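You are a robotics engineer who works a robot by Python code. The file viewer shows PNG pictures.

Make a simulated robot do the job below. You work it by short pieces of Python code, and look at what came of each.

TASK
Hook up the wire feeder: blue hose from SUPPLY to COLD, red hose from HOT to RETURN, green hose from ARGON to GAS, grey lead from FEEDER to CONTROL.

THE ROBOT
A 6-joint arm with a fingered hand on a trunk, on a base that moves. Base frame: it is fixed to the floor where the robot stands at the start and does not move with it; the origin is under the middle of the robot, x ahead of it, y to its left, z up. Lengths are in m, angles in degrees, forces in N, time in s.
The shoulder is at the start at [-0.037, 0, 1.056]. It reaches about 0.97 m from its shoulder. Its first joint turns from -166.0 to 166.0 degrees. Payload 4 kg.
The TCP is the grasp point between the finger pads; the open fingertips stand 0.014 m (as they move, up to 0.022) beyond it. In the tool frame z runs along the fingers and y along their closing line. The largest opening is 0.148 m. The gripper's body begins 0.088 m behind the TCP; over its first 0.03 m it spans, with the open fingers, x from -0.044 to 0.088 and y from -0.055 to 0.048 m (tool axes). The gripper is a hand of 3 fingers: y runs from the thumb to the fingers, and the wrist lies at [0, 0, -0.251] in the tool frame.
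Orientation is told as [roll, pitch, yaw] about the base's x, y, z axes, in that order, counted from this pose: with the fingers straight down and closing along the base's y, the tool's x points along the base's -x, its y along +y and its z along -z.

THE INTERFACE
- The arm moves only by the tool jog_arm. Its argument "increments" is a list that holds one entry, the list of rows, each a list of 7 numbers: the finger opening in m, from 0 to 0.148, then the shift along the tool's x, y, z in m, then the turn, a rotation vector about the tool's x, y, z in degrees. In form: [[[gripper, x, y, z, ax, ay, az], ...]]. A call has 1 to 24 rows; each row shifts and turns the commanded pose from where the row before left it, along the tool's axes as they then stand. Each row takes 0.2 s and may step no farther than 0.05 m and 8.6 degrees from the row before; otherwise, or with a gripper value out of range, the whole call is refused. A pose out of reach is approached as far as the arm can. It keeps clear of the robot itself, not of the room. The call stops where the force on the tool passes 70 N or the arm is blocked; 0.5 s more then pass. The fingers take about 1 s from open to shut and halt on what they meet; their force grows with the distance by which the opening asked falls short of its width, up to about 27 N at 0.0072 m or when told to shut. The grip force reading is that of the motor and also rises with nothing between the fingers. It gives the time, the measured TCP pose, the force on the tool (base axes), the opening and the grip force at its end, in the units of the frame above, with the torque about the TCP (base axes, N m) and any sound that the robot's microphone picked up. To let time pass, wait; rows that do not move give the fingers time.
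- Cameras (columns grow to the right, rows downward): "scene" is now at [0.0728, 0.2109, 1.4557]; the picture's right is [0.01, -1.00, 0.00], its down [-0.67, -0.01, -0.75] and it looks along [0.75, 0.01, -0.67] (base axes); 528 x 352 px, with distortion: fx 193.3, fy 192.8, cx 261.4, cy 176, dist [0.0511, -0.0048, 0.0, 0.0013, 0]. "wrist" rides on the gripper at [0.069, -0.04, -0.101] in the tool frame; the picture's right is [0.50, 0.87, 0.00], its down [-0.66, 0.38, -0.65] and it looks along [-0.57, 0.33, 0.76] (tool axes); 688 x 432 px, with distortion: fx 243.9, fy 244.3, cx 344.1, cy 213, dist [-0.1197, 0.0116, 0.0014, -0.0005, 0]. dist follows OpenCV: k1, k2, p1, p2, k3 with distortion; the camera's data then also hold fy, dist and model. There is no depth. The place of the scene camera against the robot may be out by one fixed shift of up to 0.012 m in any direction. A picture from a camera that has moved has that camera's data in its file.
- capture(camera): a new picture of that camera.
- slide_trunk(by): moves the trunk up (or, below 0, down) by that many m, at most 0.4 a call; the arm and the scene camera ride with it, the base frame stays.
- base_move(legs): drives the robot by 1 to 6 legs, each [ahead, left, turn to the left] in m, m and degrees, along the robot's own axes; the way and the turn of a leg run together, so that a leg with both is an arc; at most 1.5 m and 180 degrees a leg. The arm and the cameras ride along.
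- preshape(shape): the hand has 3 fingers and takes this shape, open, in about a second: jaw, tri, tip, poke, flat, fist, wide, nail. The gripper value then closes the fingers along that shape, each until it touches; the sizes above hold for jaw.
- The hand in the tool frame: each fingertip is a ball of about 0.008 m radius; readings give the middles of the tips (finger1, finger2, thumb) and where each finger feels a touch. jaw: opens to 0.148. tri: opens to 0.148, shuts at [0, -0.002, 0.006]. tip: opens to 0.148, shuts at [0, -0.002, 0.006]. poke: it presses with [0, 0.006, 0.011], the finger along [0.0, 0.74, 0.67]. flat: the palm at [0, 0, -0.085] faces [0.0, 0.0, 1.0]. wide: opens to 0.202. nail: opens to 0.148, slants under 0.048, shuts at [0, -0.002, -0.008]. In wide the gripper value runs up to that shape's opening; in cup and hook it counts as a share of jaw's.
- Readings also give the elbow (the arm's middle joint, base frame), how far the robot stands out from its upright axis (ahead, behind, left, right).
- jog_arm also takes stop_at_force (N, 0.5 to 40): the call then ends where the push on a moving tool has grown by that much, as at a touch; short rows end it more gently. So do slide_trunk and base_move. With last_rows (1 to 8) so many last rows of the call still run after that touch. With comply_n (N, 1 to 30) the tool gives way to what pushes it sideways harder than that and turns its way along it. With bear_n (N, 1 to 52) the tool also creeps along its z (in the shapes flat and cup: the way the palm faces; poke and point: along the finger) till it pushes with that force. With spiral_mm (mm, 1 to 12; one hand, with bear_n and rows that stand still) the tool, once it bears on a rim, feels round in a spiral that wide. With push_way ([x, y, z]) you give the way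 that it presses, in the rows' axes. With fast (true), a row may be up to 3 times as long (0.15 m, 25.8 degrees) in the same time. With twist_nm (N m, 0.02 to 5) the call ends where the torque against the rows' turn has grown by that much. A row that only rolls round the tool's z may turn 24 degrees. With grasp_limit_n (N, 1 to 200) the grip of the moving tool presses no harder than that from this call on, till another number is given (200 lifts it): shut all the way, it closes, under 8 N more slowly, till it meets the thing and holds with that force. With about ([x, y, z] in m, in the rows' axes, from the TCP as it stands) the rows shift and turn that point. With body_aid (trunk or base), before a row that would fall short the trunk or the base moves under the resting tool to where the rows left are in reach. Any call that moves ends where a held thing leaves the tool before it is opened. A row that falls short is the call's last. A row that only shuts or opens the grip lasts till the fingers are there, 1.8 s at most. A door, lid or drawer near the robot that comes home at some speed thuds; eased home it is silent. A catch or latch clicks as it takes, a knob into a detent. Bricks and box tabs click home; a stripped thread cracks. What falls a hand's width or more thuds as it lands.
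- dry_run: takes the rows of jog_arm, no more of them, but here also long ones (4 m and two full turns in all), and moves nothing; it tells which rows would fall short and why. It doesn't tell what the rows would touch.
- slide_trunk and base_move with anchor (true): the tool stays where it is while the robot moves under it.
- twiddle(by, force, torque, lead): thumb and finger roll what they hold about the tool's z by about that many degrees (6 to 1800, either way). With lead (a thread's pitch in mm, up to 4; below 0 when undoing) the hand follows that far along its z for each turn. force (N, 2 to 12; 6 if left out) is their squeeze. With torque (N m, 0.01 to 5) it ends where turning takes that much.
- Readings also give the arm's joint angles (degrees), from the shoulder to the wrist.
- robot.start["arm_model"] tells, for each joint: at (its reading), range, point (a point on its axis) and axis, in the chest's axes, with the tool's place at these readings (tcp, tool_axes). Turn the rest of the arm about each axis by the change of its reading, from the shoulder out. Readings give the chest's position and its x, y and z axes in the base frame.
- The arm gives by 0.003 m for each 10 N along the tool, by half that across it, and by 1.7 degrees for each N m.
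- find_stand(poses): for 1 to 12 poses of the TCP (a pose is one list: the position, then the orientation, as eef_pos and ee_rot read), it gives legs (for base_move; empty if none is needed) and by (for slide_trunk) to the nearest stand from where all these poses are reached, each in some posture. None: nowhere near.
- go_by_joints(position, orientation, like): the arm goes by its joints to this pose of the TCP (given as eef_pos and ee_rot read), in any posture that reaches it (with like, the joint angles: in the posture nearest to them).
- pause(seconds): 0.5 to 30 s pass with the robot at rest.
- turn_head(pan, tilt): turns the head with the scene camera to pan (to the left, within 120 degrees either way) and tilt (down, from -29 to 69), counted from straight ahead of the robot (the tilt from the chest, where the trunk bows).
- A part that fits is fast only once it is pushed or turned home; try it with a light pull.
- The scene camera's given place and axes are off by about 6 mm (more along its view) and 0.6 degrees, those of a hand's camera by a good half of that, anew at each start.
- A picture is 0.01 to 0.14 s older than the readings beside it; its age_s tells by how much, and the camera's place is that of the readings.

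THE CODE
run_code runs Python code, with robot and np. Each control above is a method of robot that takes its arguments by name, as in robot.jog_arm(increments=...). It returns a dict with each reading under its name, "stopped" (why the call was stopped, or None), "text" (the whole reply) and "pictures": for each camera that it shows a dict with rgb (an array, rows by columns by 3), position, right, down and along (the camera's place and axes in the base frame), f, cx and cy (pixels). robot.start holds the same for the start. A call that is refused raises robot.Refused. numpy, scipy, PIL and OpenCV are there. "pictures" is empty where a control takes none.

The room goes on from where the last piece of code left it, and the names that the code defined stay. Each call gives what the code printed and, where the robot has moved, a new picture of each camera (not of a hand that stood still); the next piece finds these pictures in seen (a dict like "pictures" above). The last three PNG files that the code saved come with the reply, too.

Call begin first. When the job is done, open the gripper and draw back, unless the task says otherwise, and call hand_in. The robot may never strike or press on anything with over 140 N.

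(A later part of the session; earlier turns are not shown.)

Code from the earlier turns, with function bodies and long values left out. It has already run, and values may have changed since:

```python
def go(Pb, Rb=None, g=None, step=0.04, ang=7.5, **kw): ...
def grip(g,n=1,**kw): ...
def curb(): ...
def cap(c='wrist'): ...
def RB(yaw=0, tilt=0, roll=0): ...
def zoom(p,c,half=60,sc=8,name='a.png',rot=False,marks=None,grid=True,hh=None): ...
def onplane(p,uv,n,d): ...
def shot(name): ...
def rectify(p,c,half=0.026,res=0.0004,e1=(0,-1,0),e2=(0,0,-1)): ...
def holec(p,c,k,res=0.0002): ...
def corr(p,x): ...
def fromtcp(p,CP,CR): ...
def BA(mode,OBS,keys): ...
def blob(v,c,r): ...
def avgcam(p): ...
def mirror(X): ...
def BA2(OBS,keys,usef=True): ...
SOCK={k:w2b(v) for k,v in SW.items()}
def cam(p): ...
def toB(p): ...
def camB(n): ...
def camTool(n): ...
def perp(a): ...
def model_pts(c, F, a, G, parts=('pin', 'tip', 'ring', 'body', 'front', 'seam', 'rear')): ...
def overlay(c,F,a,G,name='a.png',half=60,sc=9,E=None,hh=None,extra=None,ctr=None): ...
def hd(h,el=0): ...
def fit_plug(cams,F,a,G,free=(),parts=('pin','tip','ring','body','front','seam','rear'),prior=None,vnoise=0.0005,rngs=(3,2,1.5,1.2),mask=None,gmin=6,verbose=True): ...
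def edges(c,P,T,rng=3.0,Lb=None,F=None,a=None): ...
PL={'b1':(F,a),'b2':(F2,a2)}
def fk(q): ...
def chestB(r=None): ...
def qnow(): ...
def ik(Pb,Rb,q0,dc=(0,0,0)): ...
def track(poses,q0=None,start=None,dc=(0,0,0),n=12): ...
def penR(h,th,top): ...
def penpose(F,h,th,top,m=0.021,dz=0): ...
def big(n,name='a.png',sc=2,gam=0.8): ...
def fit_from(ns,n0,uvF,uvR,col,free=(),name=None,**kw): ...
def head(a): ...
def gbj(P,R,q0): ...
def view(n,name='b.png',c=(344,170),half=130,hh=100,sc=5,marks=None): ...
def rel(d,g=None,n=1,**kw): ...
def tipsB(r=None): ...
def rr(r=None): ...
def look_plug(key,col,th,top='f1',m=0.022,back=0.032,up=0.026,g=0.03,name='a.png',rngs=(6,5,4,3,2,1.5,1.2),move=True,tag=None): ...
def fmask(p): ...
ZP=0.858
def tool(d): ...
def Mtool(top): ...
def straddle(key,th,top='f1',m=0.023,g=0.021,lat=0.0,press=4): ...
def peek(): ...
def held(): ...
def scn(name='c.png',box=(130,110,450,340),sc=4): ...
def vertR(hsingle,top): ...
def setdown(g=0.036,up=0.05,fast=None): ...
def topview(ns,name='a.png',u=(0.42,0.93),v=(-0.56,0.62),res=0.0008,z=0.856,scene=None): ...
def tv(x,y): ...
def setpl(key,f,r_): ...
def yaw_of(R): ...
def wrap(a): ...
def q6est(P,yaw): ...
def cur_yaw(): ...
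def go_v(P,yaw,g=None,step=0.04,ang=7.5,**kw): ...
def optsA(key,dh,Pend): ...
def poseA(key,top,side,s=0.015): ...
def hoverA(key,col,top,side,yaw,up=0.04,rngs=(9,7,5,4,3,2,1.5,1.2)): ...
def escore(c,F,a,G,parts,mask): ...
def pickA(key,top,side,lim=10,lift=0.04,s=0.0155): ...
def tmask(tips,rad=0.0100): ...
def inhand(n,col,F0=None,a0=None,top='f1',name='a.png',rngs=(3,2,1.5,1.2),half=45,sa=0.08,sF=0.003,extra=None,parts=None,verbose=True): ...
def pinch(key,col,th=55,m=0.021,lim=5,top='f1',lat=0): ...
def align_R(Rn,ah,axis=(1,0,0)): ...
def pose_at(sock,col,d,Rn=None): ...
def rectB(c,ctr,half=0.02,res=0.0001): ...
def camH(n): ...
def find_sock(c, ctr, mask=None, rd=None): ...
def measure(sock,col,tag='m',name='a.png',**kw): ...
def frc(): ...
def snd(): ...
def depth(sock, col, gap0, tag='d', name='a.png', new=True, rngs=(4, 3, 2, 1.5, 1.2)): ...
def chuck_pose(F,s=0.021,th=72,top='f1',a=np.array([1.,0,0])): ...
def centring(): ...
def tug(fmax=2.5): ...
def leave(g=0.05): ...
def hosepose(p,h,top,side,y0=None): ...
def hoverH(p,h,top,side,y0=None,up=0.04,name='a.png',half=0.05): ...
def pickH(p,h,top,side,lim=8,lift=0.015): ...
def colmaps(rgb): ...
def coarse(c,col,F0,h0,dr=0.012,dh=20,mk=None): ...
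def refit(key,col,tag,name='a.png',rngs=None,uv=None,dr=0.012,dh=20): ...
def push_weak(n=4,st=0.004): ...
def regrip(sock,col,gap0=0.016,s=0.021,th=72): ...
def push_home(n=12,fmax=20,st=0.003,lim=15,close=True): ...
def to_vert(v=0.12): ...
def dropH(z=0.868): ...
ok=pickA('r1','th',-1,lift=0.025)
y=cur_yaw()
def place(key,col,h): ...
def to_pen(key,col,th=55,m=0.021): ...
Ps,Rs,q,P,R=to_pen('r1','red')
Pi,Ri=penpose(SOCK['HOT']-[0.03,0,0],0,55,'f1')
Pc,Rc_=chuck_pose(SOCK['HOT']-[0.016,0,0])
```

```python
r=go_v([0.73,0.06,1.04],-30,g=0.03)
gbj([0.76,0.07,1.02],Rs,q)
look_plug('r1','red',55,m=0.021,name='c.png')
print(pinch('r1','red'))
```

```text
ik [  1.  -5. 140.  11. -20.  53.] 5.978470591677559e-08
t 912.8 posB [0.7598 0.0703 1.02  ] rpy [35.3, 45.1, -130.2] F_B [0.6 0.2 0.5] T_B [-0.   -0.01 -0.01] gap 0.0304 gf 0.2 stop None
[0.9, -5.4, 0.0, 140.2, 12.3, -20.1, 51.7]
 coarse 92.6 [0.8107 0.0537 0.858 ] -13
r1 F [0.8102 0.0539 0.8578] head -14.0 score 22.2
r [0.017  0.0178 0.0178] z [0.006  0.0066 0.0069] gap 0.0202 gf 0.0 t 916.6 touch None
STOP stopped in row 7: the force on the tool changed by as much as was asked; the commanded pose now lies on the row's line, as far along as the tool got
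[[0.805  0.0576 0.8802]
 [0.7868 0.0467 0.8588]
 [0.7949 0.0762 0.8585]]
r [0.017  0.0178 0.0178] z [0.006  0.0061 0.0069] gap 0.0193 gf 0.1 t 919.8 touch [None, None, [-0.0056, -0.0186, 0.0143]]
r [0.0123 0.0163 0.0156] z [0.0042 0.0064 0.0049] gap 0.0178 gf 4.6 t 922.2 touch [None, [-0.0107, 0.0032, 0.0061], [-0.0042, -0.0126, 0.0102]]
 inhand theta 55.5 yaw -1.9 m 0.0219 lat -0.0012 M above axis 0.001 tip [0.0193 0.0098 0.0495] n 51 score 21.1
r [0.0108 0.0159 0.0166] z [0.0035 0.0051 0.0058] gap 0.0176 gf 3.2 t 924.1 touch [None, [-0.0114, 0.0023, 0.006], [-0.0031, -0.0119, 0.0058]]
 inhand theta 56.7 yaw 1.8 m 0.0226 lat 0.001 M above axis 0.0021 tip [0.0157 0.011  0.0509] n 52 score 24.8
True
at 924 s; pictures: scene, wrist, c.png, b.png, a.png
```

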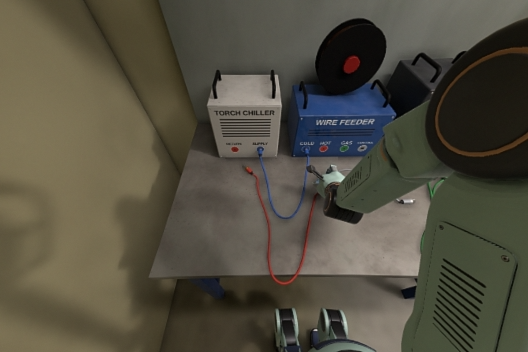

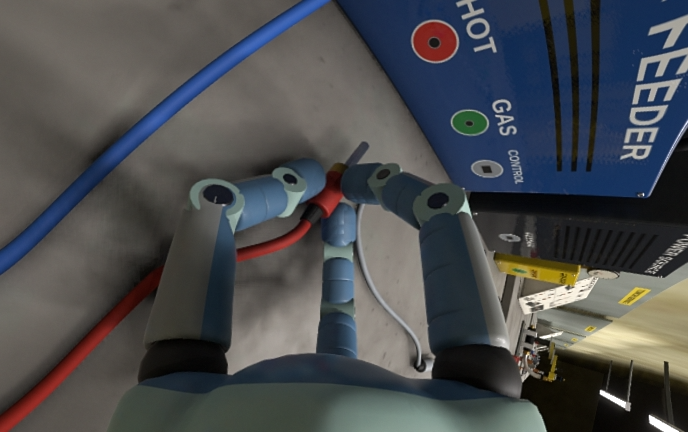

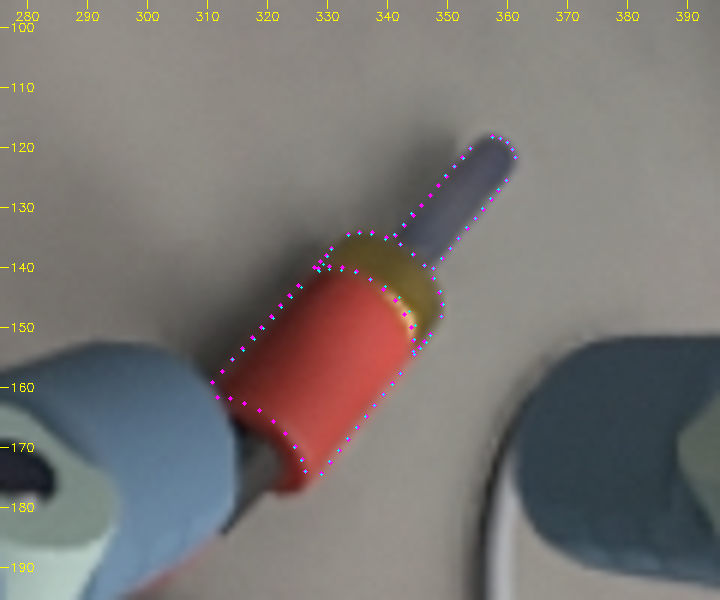

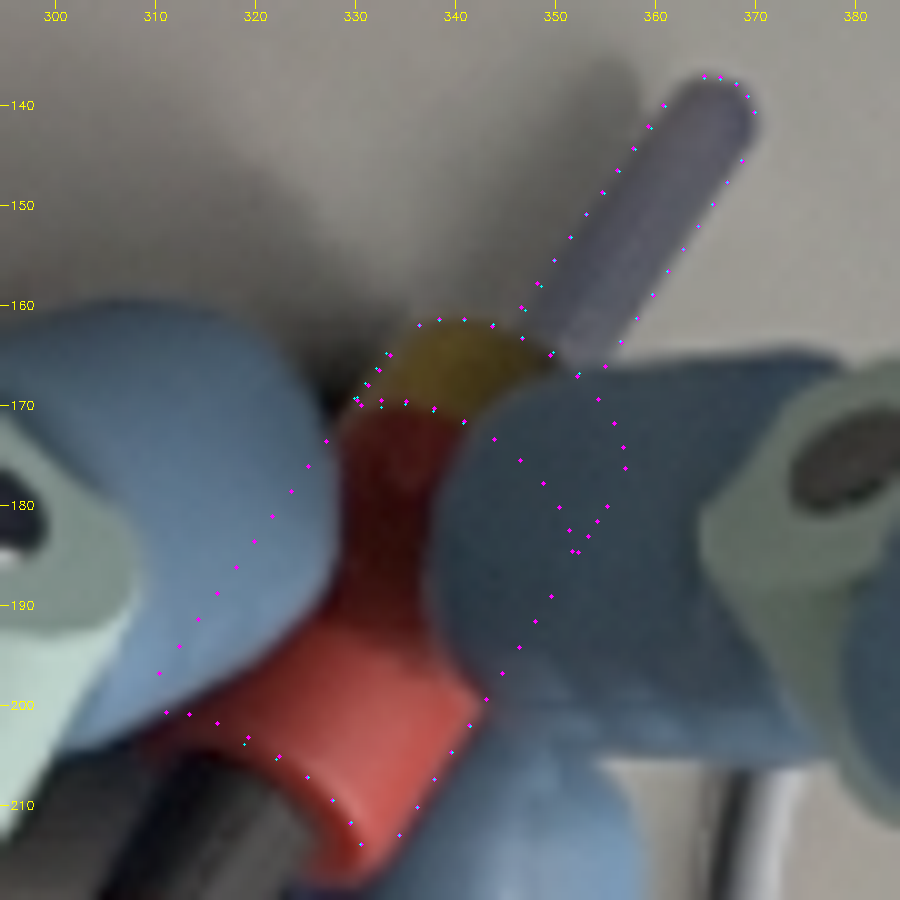

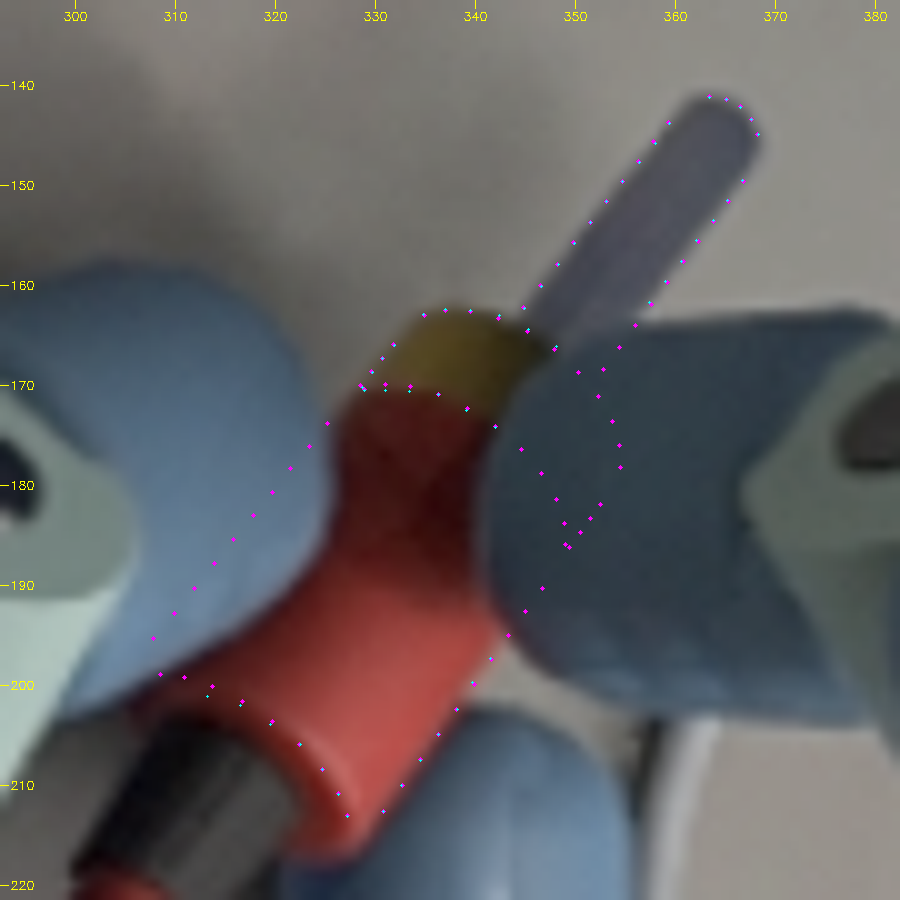

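```python
P,R=pose_at('HOT','red',0.018)
r=go(P,R,step=0.008,ang=2.5); print(rr())
d,aw=measure('HOT','red',name='b.png')
if held() and np.linalg.norm(d[1:])<0.004 and 0.014<d[0]<0.022:
    r=rel([d[0]-0.004,d[1]*0.7,d[2]*0.7],n=4,stop_at_force=3); d,aw=measure('HOT','red')
```

```text
r [0.0108 0.0159 0.0166] z [0.0035 0.0051 0.0058] gap 0.0176 gf 3.2 t 926.1 touch [None, [-0.0111, 0.0018, 0.0058], [-0.003, -0.0124, 0.0057]]
 inhand theta 53.5 yaw -1.5 m 0.0228 lat 0.0002 M above axis 0.0031 tip [0.0185 0.0101 0.0505] n 42 score 18.0
 hole [0.9161 0.0568 0.9001] rd 0.01448 n 41 | hole-tip [ 0.0178 -0.0007 -0.0005] axis yaw 3.2 el 3.0 F [ 0.  -0.3 -0.1] gf 3.2
 inhand theta 56.6 yaw 0.4 m 0.0225 lat 0.0003 M above axis 0.0023 tip [0.0163 0.01   0.0513] n 43 score 17.1
 hole [0.9161 0.0573 0.8998] rd 0.01444 n 43 | hole-tip [0.0042 0.0011 0.0021] axis yaw 1.4 el -0.1 F [ 0.1 -0.  -0.1] gf 2.9
at 928 s; pictures: scene, wrist, b.png, a.png
```

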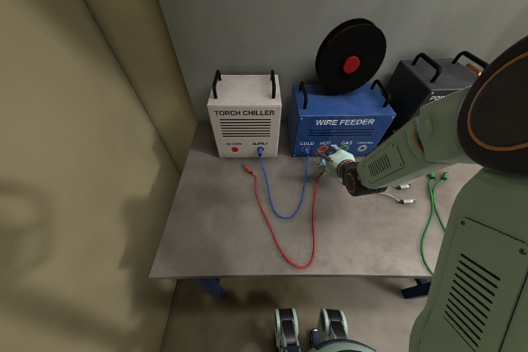

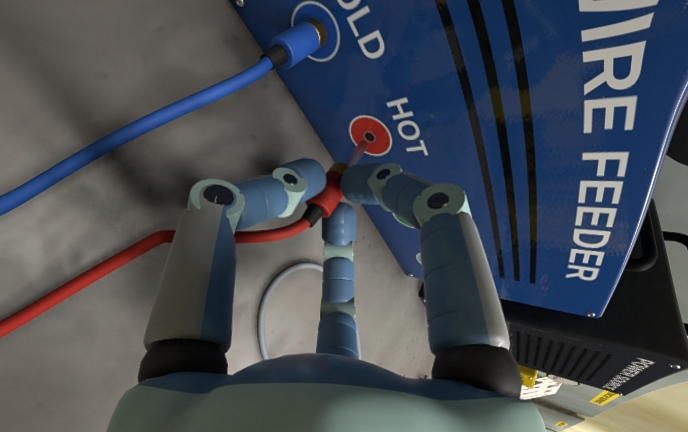

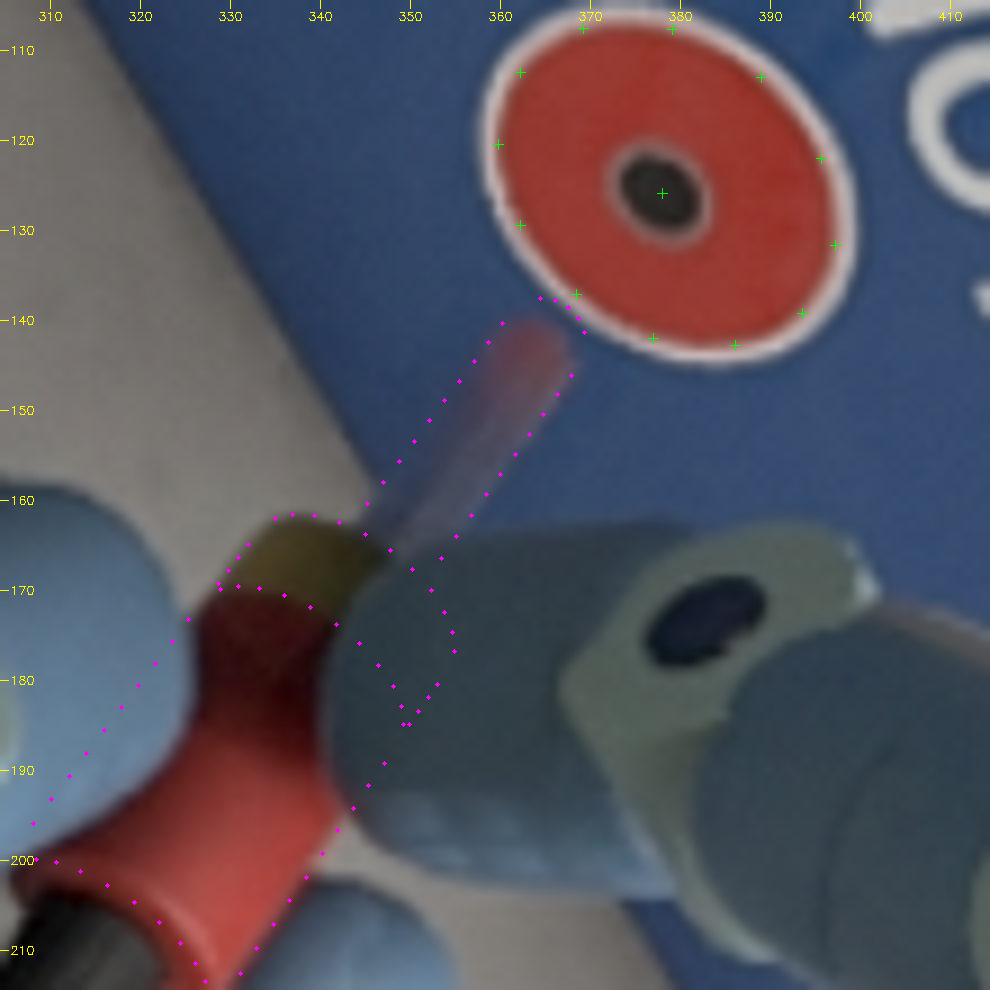

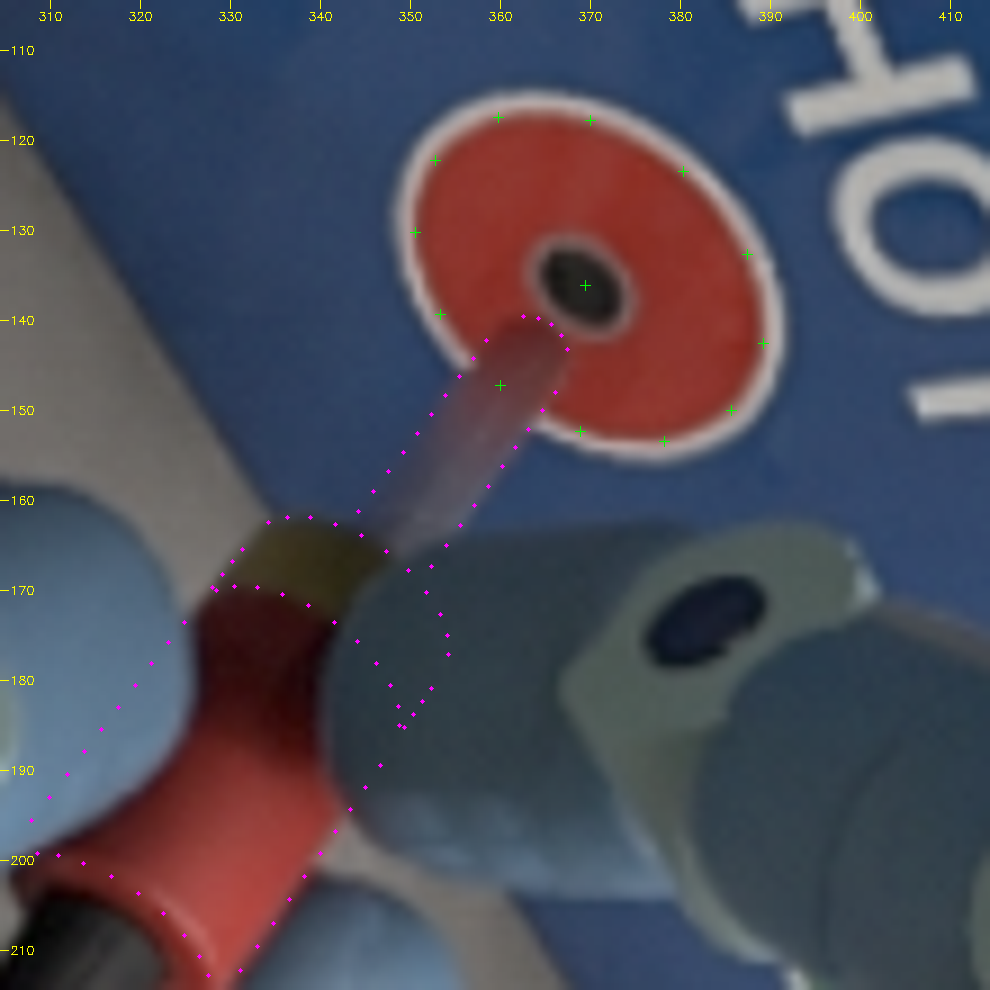

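```python
def enter(sock,col,d,k=0.85):
    r=rel([0.001,d[1]*k,d[2]*k],n=2,stop_at_force=3)
    for i in range(2):
        r=rel([0.0045,0.0,0.0],n=4,stop_at_force=3); print(curb()[0].round(4),frc(),r['gripper_force'],r['stopped'],snd())
        if r['stopped'] or frc()[0]<-2: break
    return measure(sock,col)
d,aw=enter('HOT','red',d)
```

```text
[0.8641 0.0559 0.913 ] [-0.2 -0.2 -0.6] 3.1 None []
[0.8684 0.0561 0.9137] [-0.  -0.2 -1. ] 2.9 None []
 inhand theta 59.7 yaw 1.4 m 0.022 lat 0.0005 M above axis 0.002 tip [0.0137 0.0094 0.0522] n 46 score 15.6
 hole [0.9161 0.0579 0.9009] rd 0.01437 n 38 | hole-tip [-0.0048  0.0016  0.0031] axis yaw 0.3 el -3.3 F [ 0.1 -0.1  0. ] gf 2.5
at 932 s; pictures: scene, wrist, a.png
```

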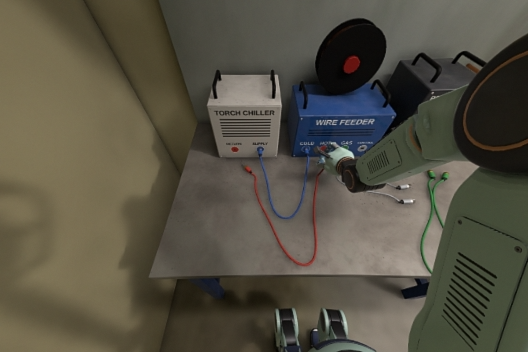

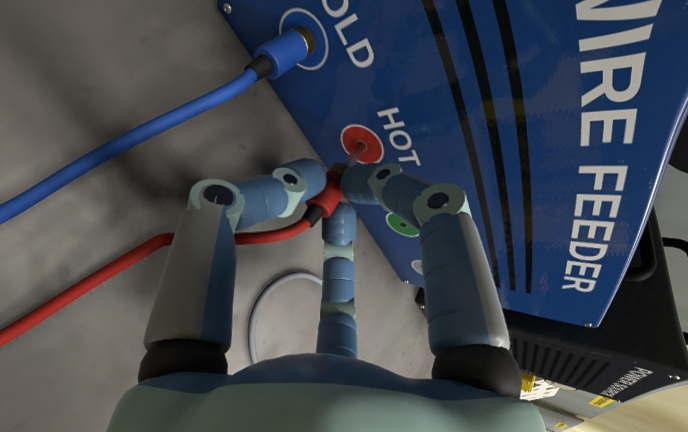

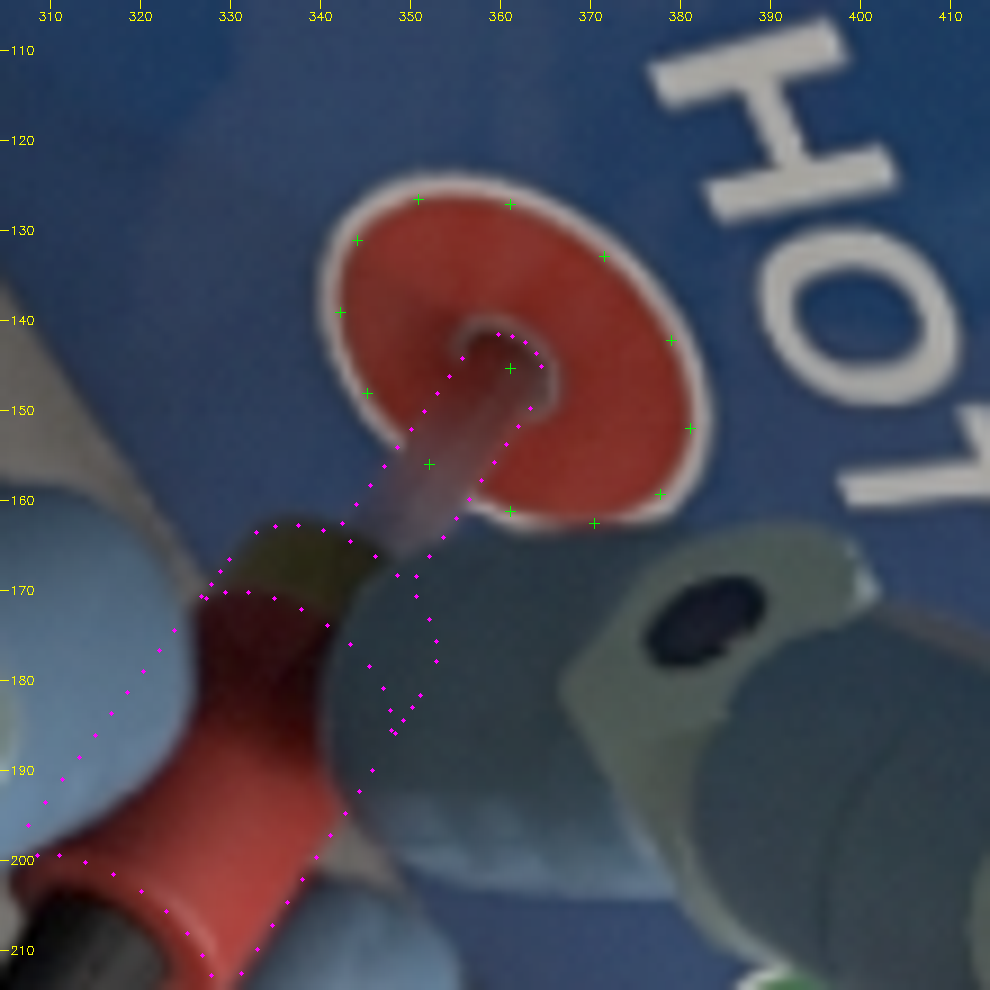

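```python
push_weak(); gp=regrip('HOT','red',gap0=0.018)
```

```text
[0.873  0.0563 0.9137] [-0.7 -0.5 -0.1] 3.0 None []
[0.8762 0.0566 0.9123] [-3.2 -0.1 -0.9] 2.9 None []
r [0.0213 0.0209 0.0195] z [0.006  0.0062 0.0055] gap 0.0257 gf 0.1 t 936.8 touch None [-0.2 -0.7 -0.1]
 hole [0.9161 0.0574 0.8997] n 25 gap 0.0206 F [0.8954 0.0577 0.8992] yaw -0.2 el 1.1 score 23.1
None [-0.1  0.3  0.6] r [0.0241 0.0249 0.0246] z [0.0062 0.0062 0.0056] gap 0.0338 gf 0.1 t 940.0 touch None
 hole [0.9161 0.0576 0.9001] n 29 gap 0.02 F [0.8961 0.0574 0.8992] yaw 0.2 el 2.1 score 20.4
 tips s [0.0136 0.0262 0.0267] rad [0.0239 0.0231 0.0245] centre off [-0.      0.0006  0.0013]
at 940 s; pictures: scene, wrist, b.png, a.png
```

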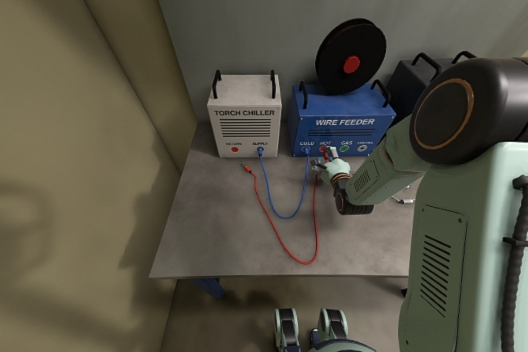

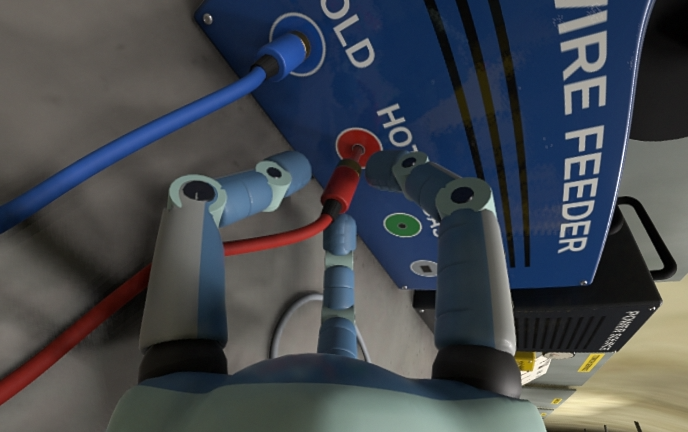

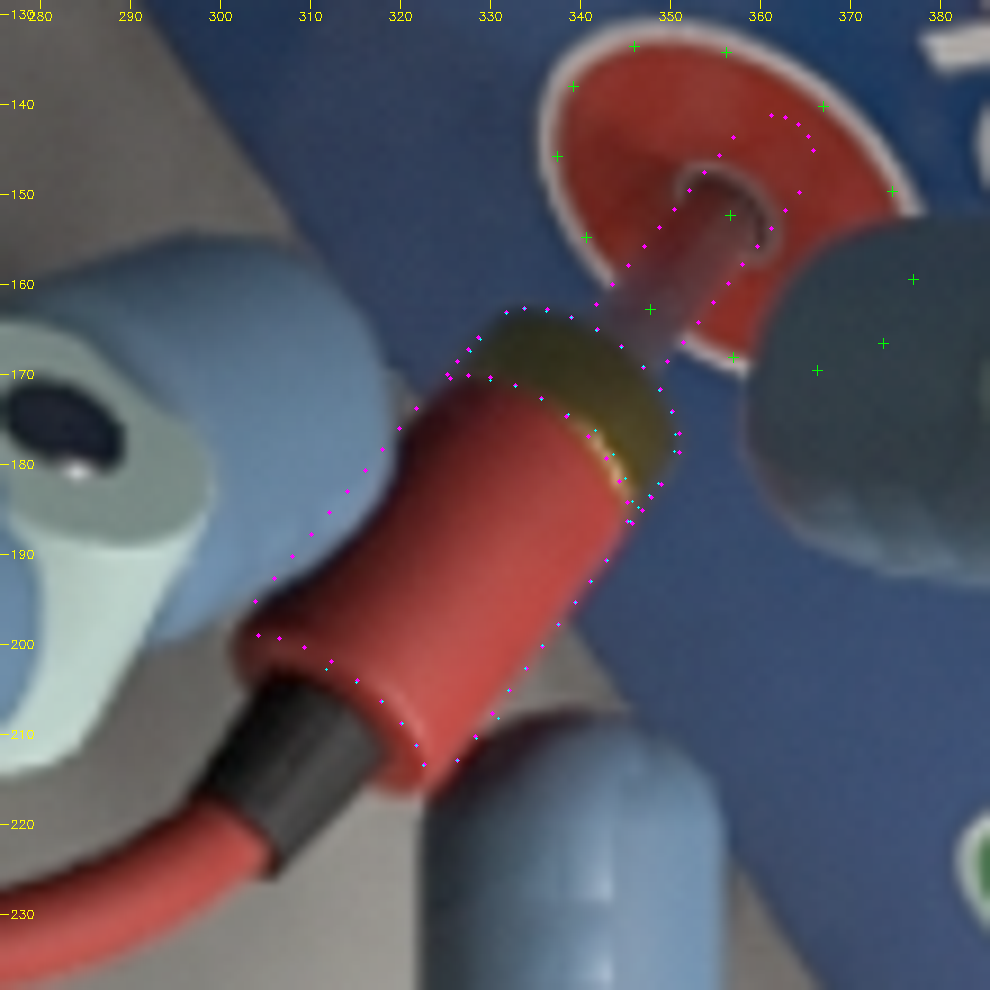

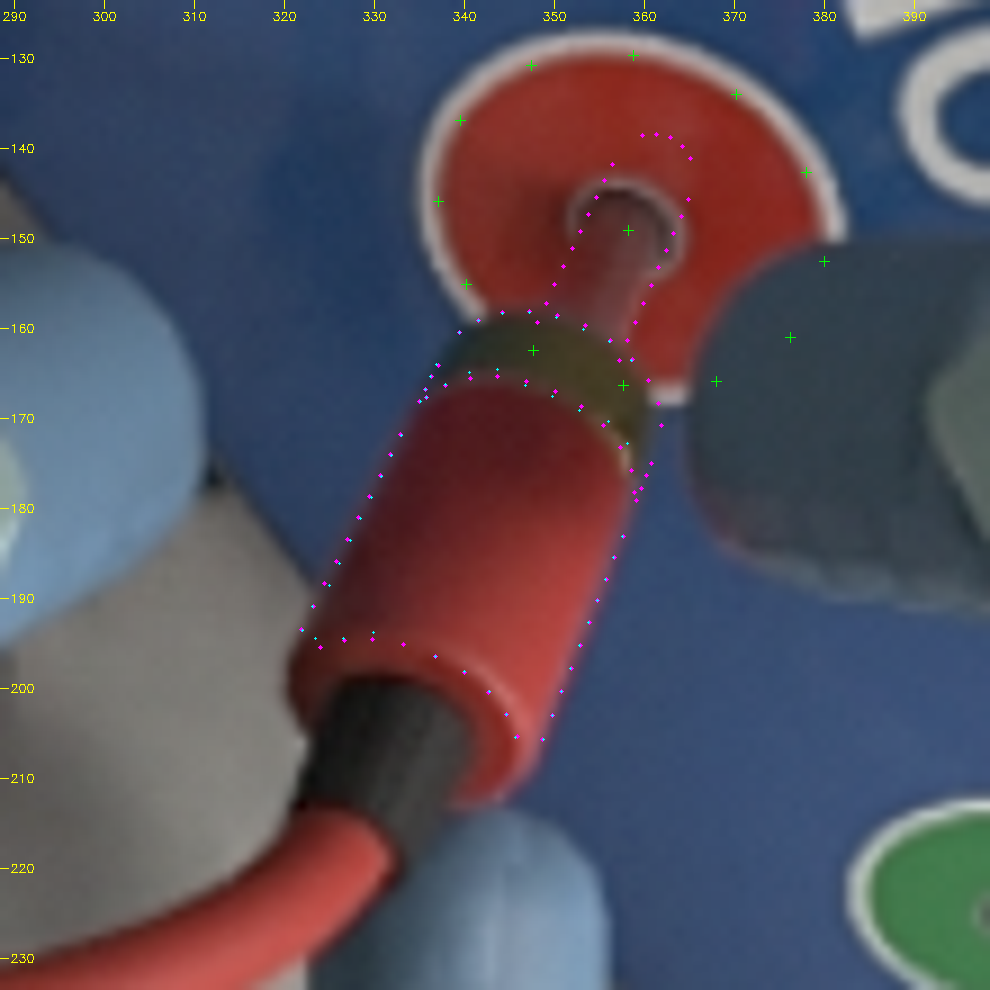

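```python
r=rel([0.001,0.0,-0.0005],n=1)
got=push_home()
if got:
    tug(); r=grip(0.034,4); gp=depth('HOT','red',0.001)
```

```text
r [0.0125 0.0132 0.013 ] z [0.0041 0.0055 0.0051] gap 0.0146 gf 15.0 t 943.2 touch [[0.007, 0.0043, 0.0073], [-0.0077, 0.0043, 0.0043], [-0.0009, -0.0083, 0.004]] [ 0.9 -0.9  1. ]
[0.8713 0.0584 0.9013] [-3.7 -1.4  2.3] 14.9 None []
[0.8766 0.0577 0.9017] [-4.   0.5  1.9] 15.3 None []
[0.8779 0.0578 0.9017] [-4.6 -0.4  2.4] 15.2 None []
[0.8804 0.0578 0.9021] [-8.7  0.1  2.1] 15.1 None []
[0.8814 0.0579 0.9018] [-10.7  -0.2   2.1] 14.6 None []
[0.885  0.0574 0.9012] [-10.4   0.2   2.3] 15.0 None []
[0.8866 0.056  0.9031] [-9.6  0.3  2. ] 14.8 None []
[0.8894 0.0575 0.902 ] [-10.1  -0.1   2.5] 15.2 None [('heard', 'snap')]
[0.8919 0.0566 0.9024] [-13.7   1.3   2.4] 15.4 None []
  tug [0.8914 0.0567 0.9022] [-5.8  1.1  2.2] []
  tug [0.8914 0.058  0.9015] [-1.6 -0.5  1.4] []
  tug [0.8911 0.0581 0.9018] [-0.1  0.1 -0.5] []
  tug [0.8908 0.0579 0.9019] [1.9 2.4 1. ] []
  tug [0.8901 0.0579 0.9027] [4.2 0.8 0.8] []
 hole [0.9161 0.0581 0.8995] n 22 gap 0.0009 F [0.9152 0.058  0.8993] yaw 2.7 el 1.8 score 14.9
at 959 s; pictures: scene, wrist, a.png
```

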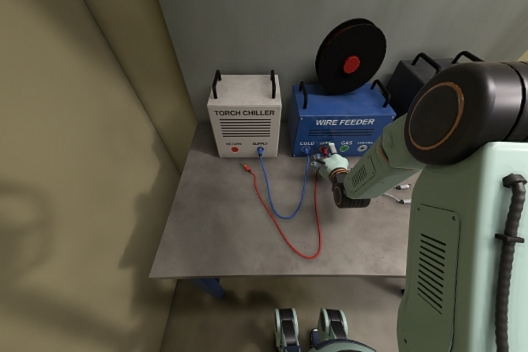

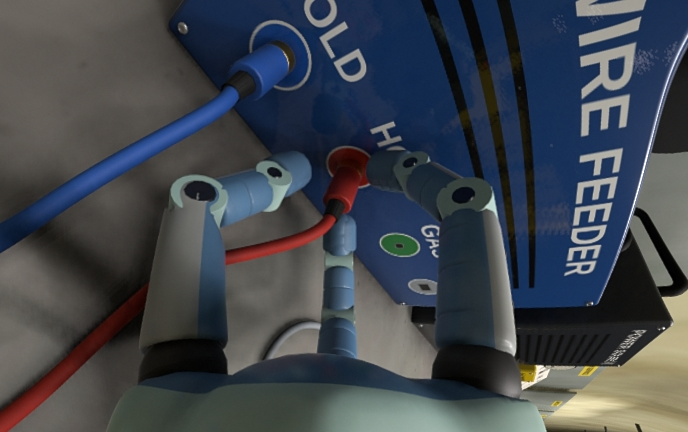

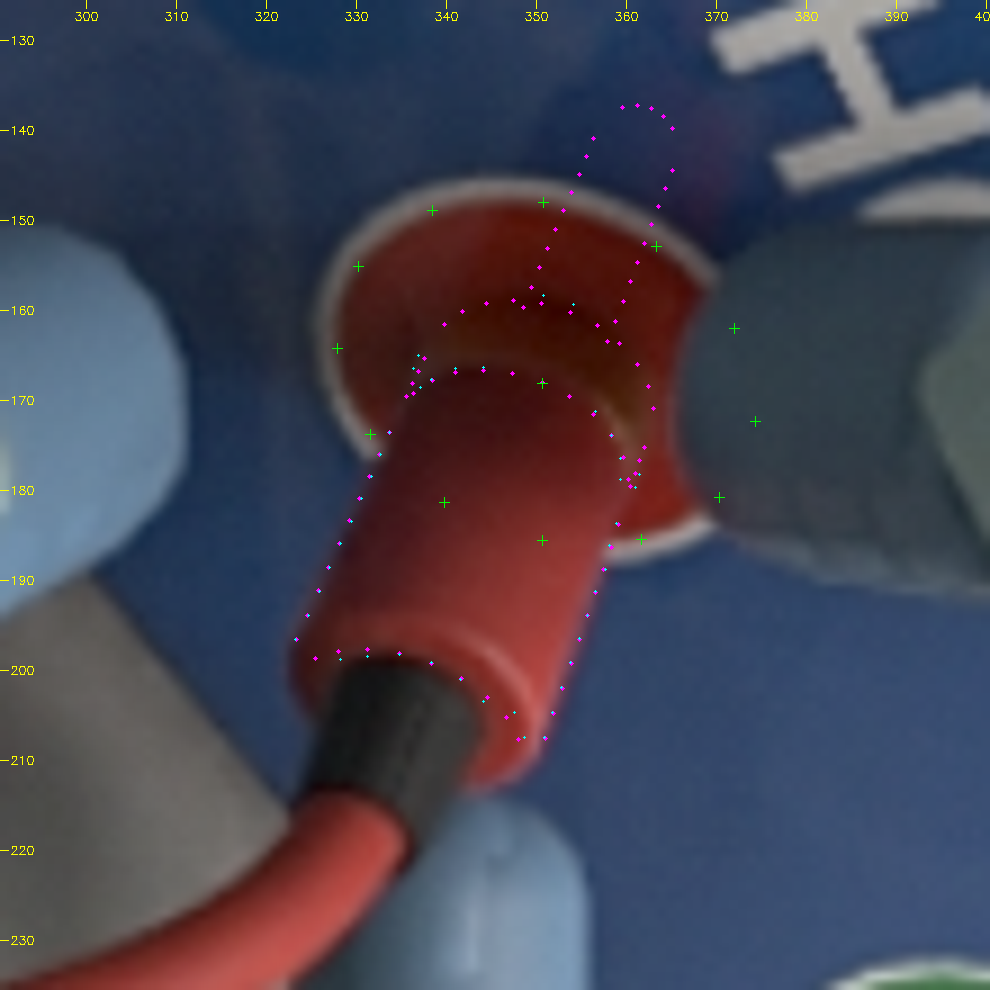

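```python
r=leave(g=0.036)
if not r['stopped']:
    to_vert()
    r=go_v([0.76,0.36,0.99],-30,g=0.148); shot('t1')
    r=go_v([0.62,0.25,0.99],-30,g=0.148); shot('t2')
    topview(['t1','t2'],v=(-0.1,0.6),res=0.0006)
```

```text
None [ 0.8 -0.1 -0.2]
ik [ -4.  -1. 108.  -1.  64. -57.] 3.250596412459819e-08
t 968.0 posB [0.6803 0.1204 1.0503] rpy [0.0, 0.1, -18.6] F_B [ 0.6  0.6 -0.1] T_B [-0.01  0.   -0.01] gap 0.098 gf 0.0 stop None
[-3.5, -1.2, 0.0, 107.3, -0.6, 63.8, -56.8]
at 972 s; pictures: scene, wrist, a.png
```

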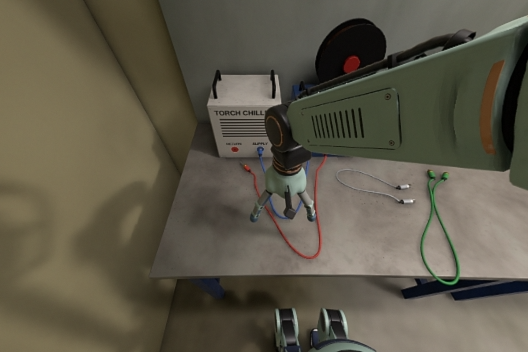

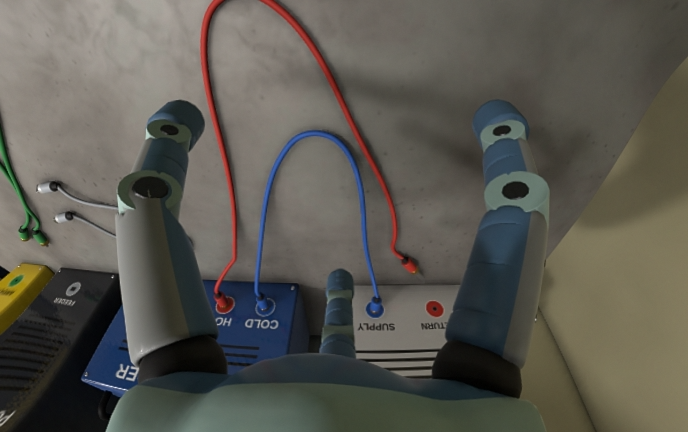

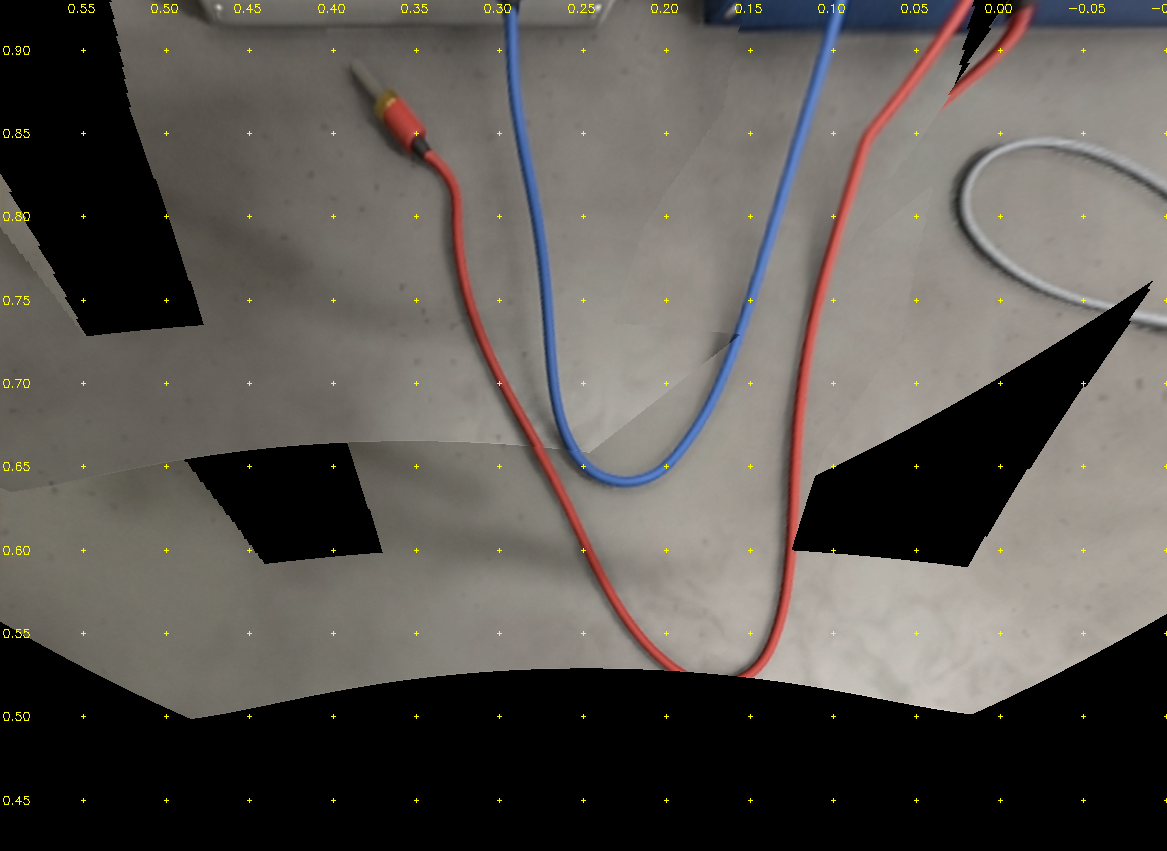

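```python
hoverH((0.762,0.322),12,'f2',-1)
```

```text
at 976 s; pictures: scene, wrist, a.png
```

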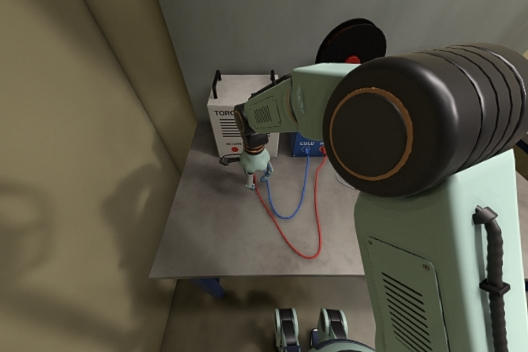

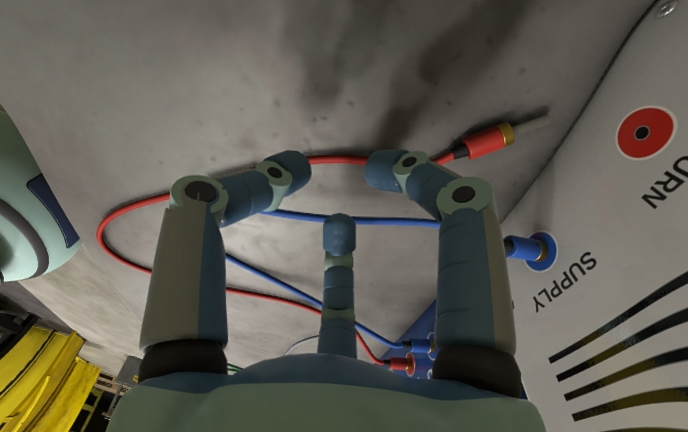

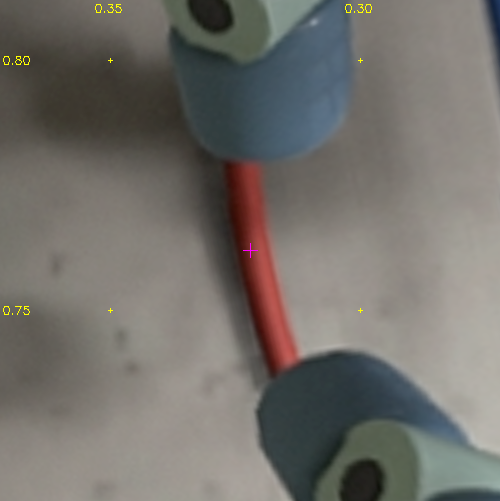

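```python
ok=pickH((0.762,0.321),12,'f2',-1,lim=6,lift=0.012); y=cur_yaw()
r=go_v([0.715,0.385,0.878],y-5,step=0.01,ang=4)
dropH(); r=go_v([0.74,0.40,0.99],-30,g=0.148); shot('t1'); topview(['t1'],u=(0.62,0.93),v=(0.2,0.6),res=0.0004)
```

```text
STOP stopped in row 6: the force on the tool changed by as much as was asked; the commanded pose now lies on the row's line, as far along as the tool got
[0.8593 0.8592 0.8594] r [0.0238 0.025  0.0255] z [0.0056 0.0058 0.0056] gap 0.0334 gf 0.1 t 979.8 touch [None, None, [0.0021, -0.0269, 0.0147]]
r [0.0055 0.0121 0.0054] z [0.0052 0.0084 0.0075] gap 0.0000 gf 6.3 t 982.0 touch [None, [-0.0101, 0.0046, 0.0166], None]
r [0.0055 0.0121 0.0054] z [0.0052 0.0084 0.0075] gap 0.0000 gf 5.9 t 983.6 touch None
at 992 s; pictures: scene, wrist, a.png
```

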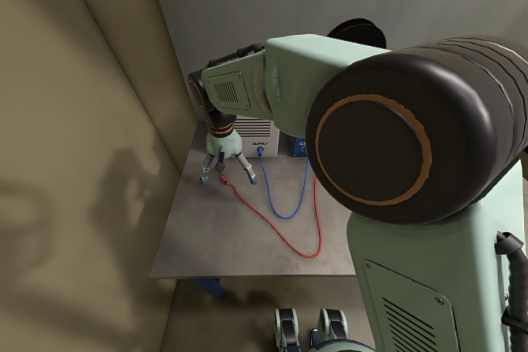

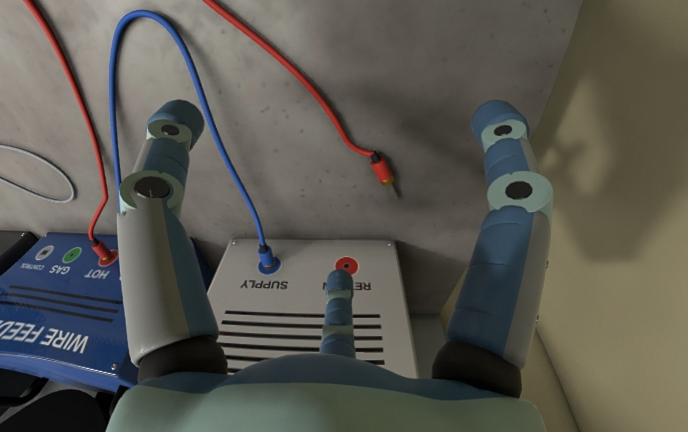

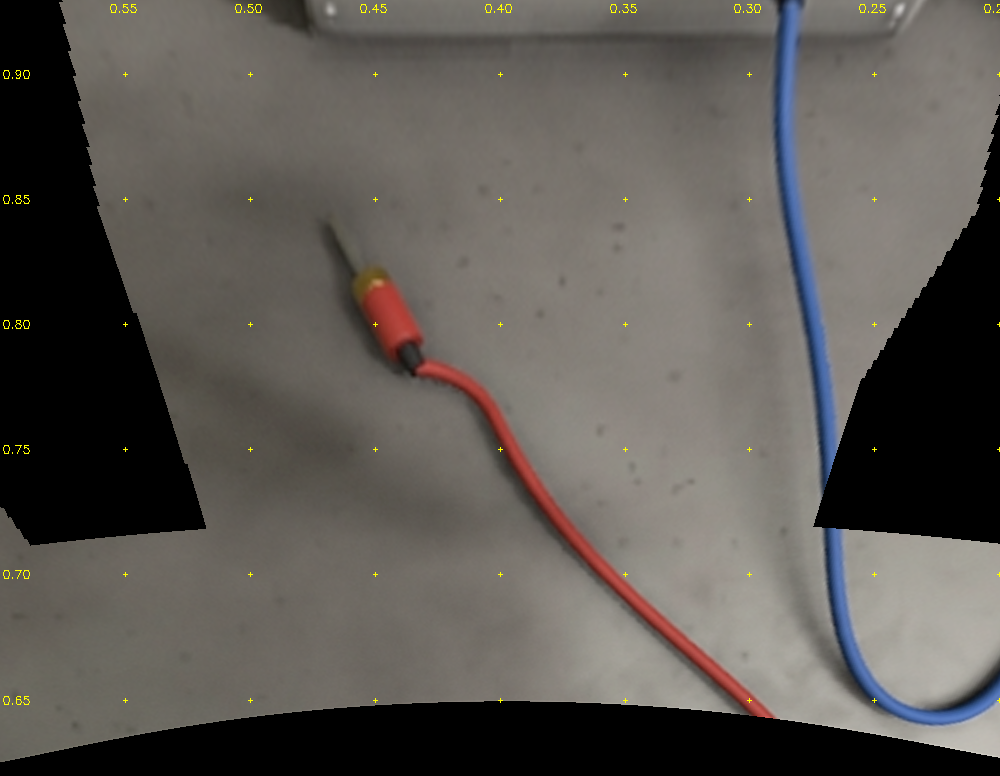

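```python
setpl('r2',(366,274),(402,342)); refit('r2','red','t1',name='b.png')
F,a=PL['r2']; P,R=penpose(F,head(a),55,'f1'); Ps=np.array([0.76,0.38,1.01]); Rs=penR(15,60,'f1')
q,e=ik(Ps,Rs,[-30,15,125,20,-35,50]); print(q.round(),e)
Pi,Ri=penpose(SOCK['RETURN']-[0.03,0,0],0,55,'f1'); Pc,Rc_=chuck_pose(SOCK['RETURN']-[0.016,0,0])
track([(P+[0,0,0.03],R),(P,R),(Pi,Ri),(Pc,Rc_)],q0=q,start=(np.array(Ps),Rs))
```

```text
r2 [0.8204 0.4536 0.858 ] 28
 coarse 76.0 [0.8153 0.4534 0.858 ] 36
r2 F [0.814  0.454  0.8582] head 37.5 score 17.0
[-40.   9. 130.  44. -35.  28.] 1.6000396444406824e-12
q [-31.  27. 119.  -7. -29.  58.] margin [125.  91.  18. 124.  81. 114.] min|q5| 29 err 0.0 elbow [0.49 0.2  1.34] wrist [0.63 0.32 1.04]
q [-30.  31. 118.  -7. -33.  57.] margin [133.  87.  28. 157.  82. 114.] min|q5| 29 err 0.0 elbow [0.51 0.21 1.32] wrist [0.63 0.32 1.01]
q [-38.  33. 104.  67. -37.  16.] margin [126.  85.  29.  97.  78. 118.] min|q5| 32 err 0.0 elbow [0.49 0.24 1.31] wrist [0.66 0.41 1.05]
q [-39.  40. 107.  47. -58.  37.] margin [125.  78.  40. 100.  57. 135.] min|q5| 39 err 0.0 elbow [0.51 0.27 1.28] wrist [0.64 0.41 0.98]
at 992 s; pictures: b.png
```

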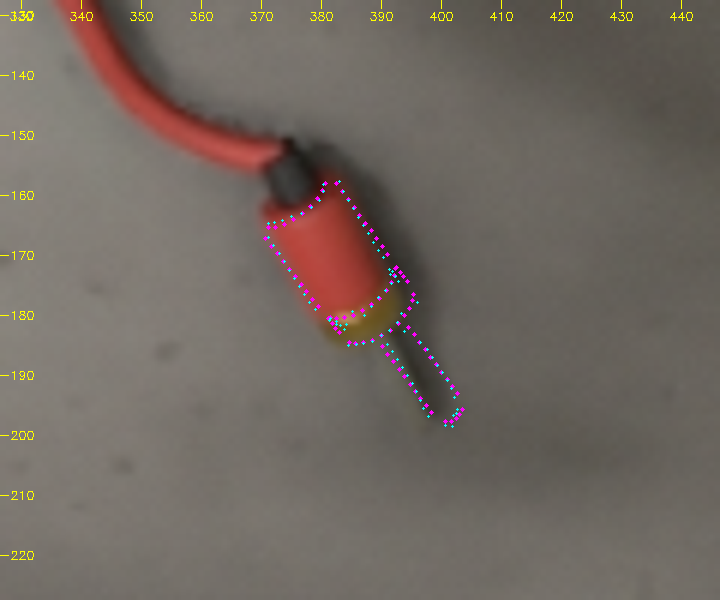

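```python
PL['r2']=(np.array([0.815,0.453,ZP]),hd(31))
r=go_v([0.72,0.36,1.04],-30,g=0.03)
gbj(Ps,Rs,q)
look_plug('r2','red',55,m=0.021,name='c.png')
```

```text
ik [-40.   9. 130.  44. -35.  28.] 1.9848283146771027e-07
t 995.9 posB [0.7599 0.3798 1.0104] rpy [41.0, 48.8, -104.4] F_B [ 0.6 -1.  -0.6] T_B [ 0.01 -0.01 -0.02] gap 0.0304 gf 0.0 stop None
[-39.7, 8.9, 0.0, 129.9, 44.1, -35.3, 28.0]
 coarse 85.2 [0.8144 0.4529 0.858 ] 35
r2 F [0.8138 0.4519 0.8579] head 28.4 score 16.3
at 998 s; pictures: scene, wrist, c.png
```

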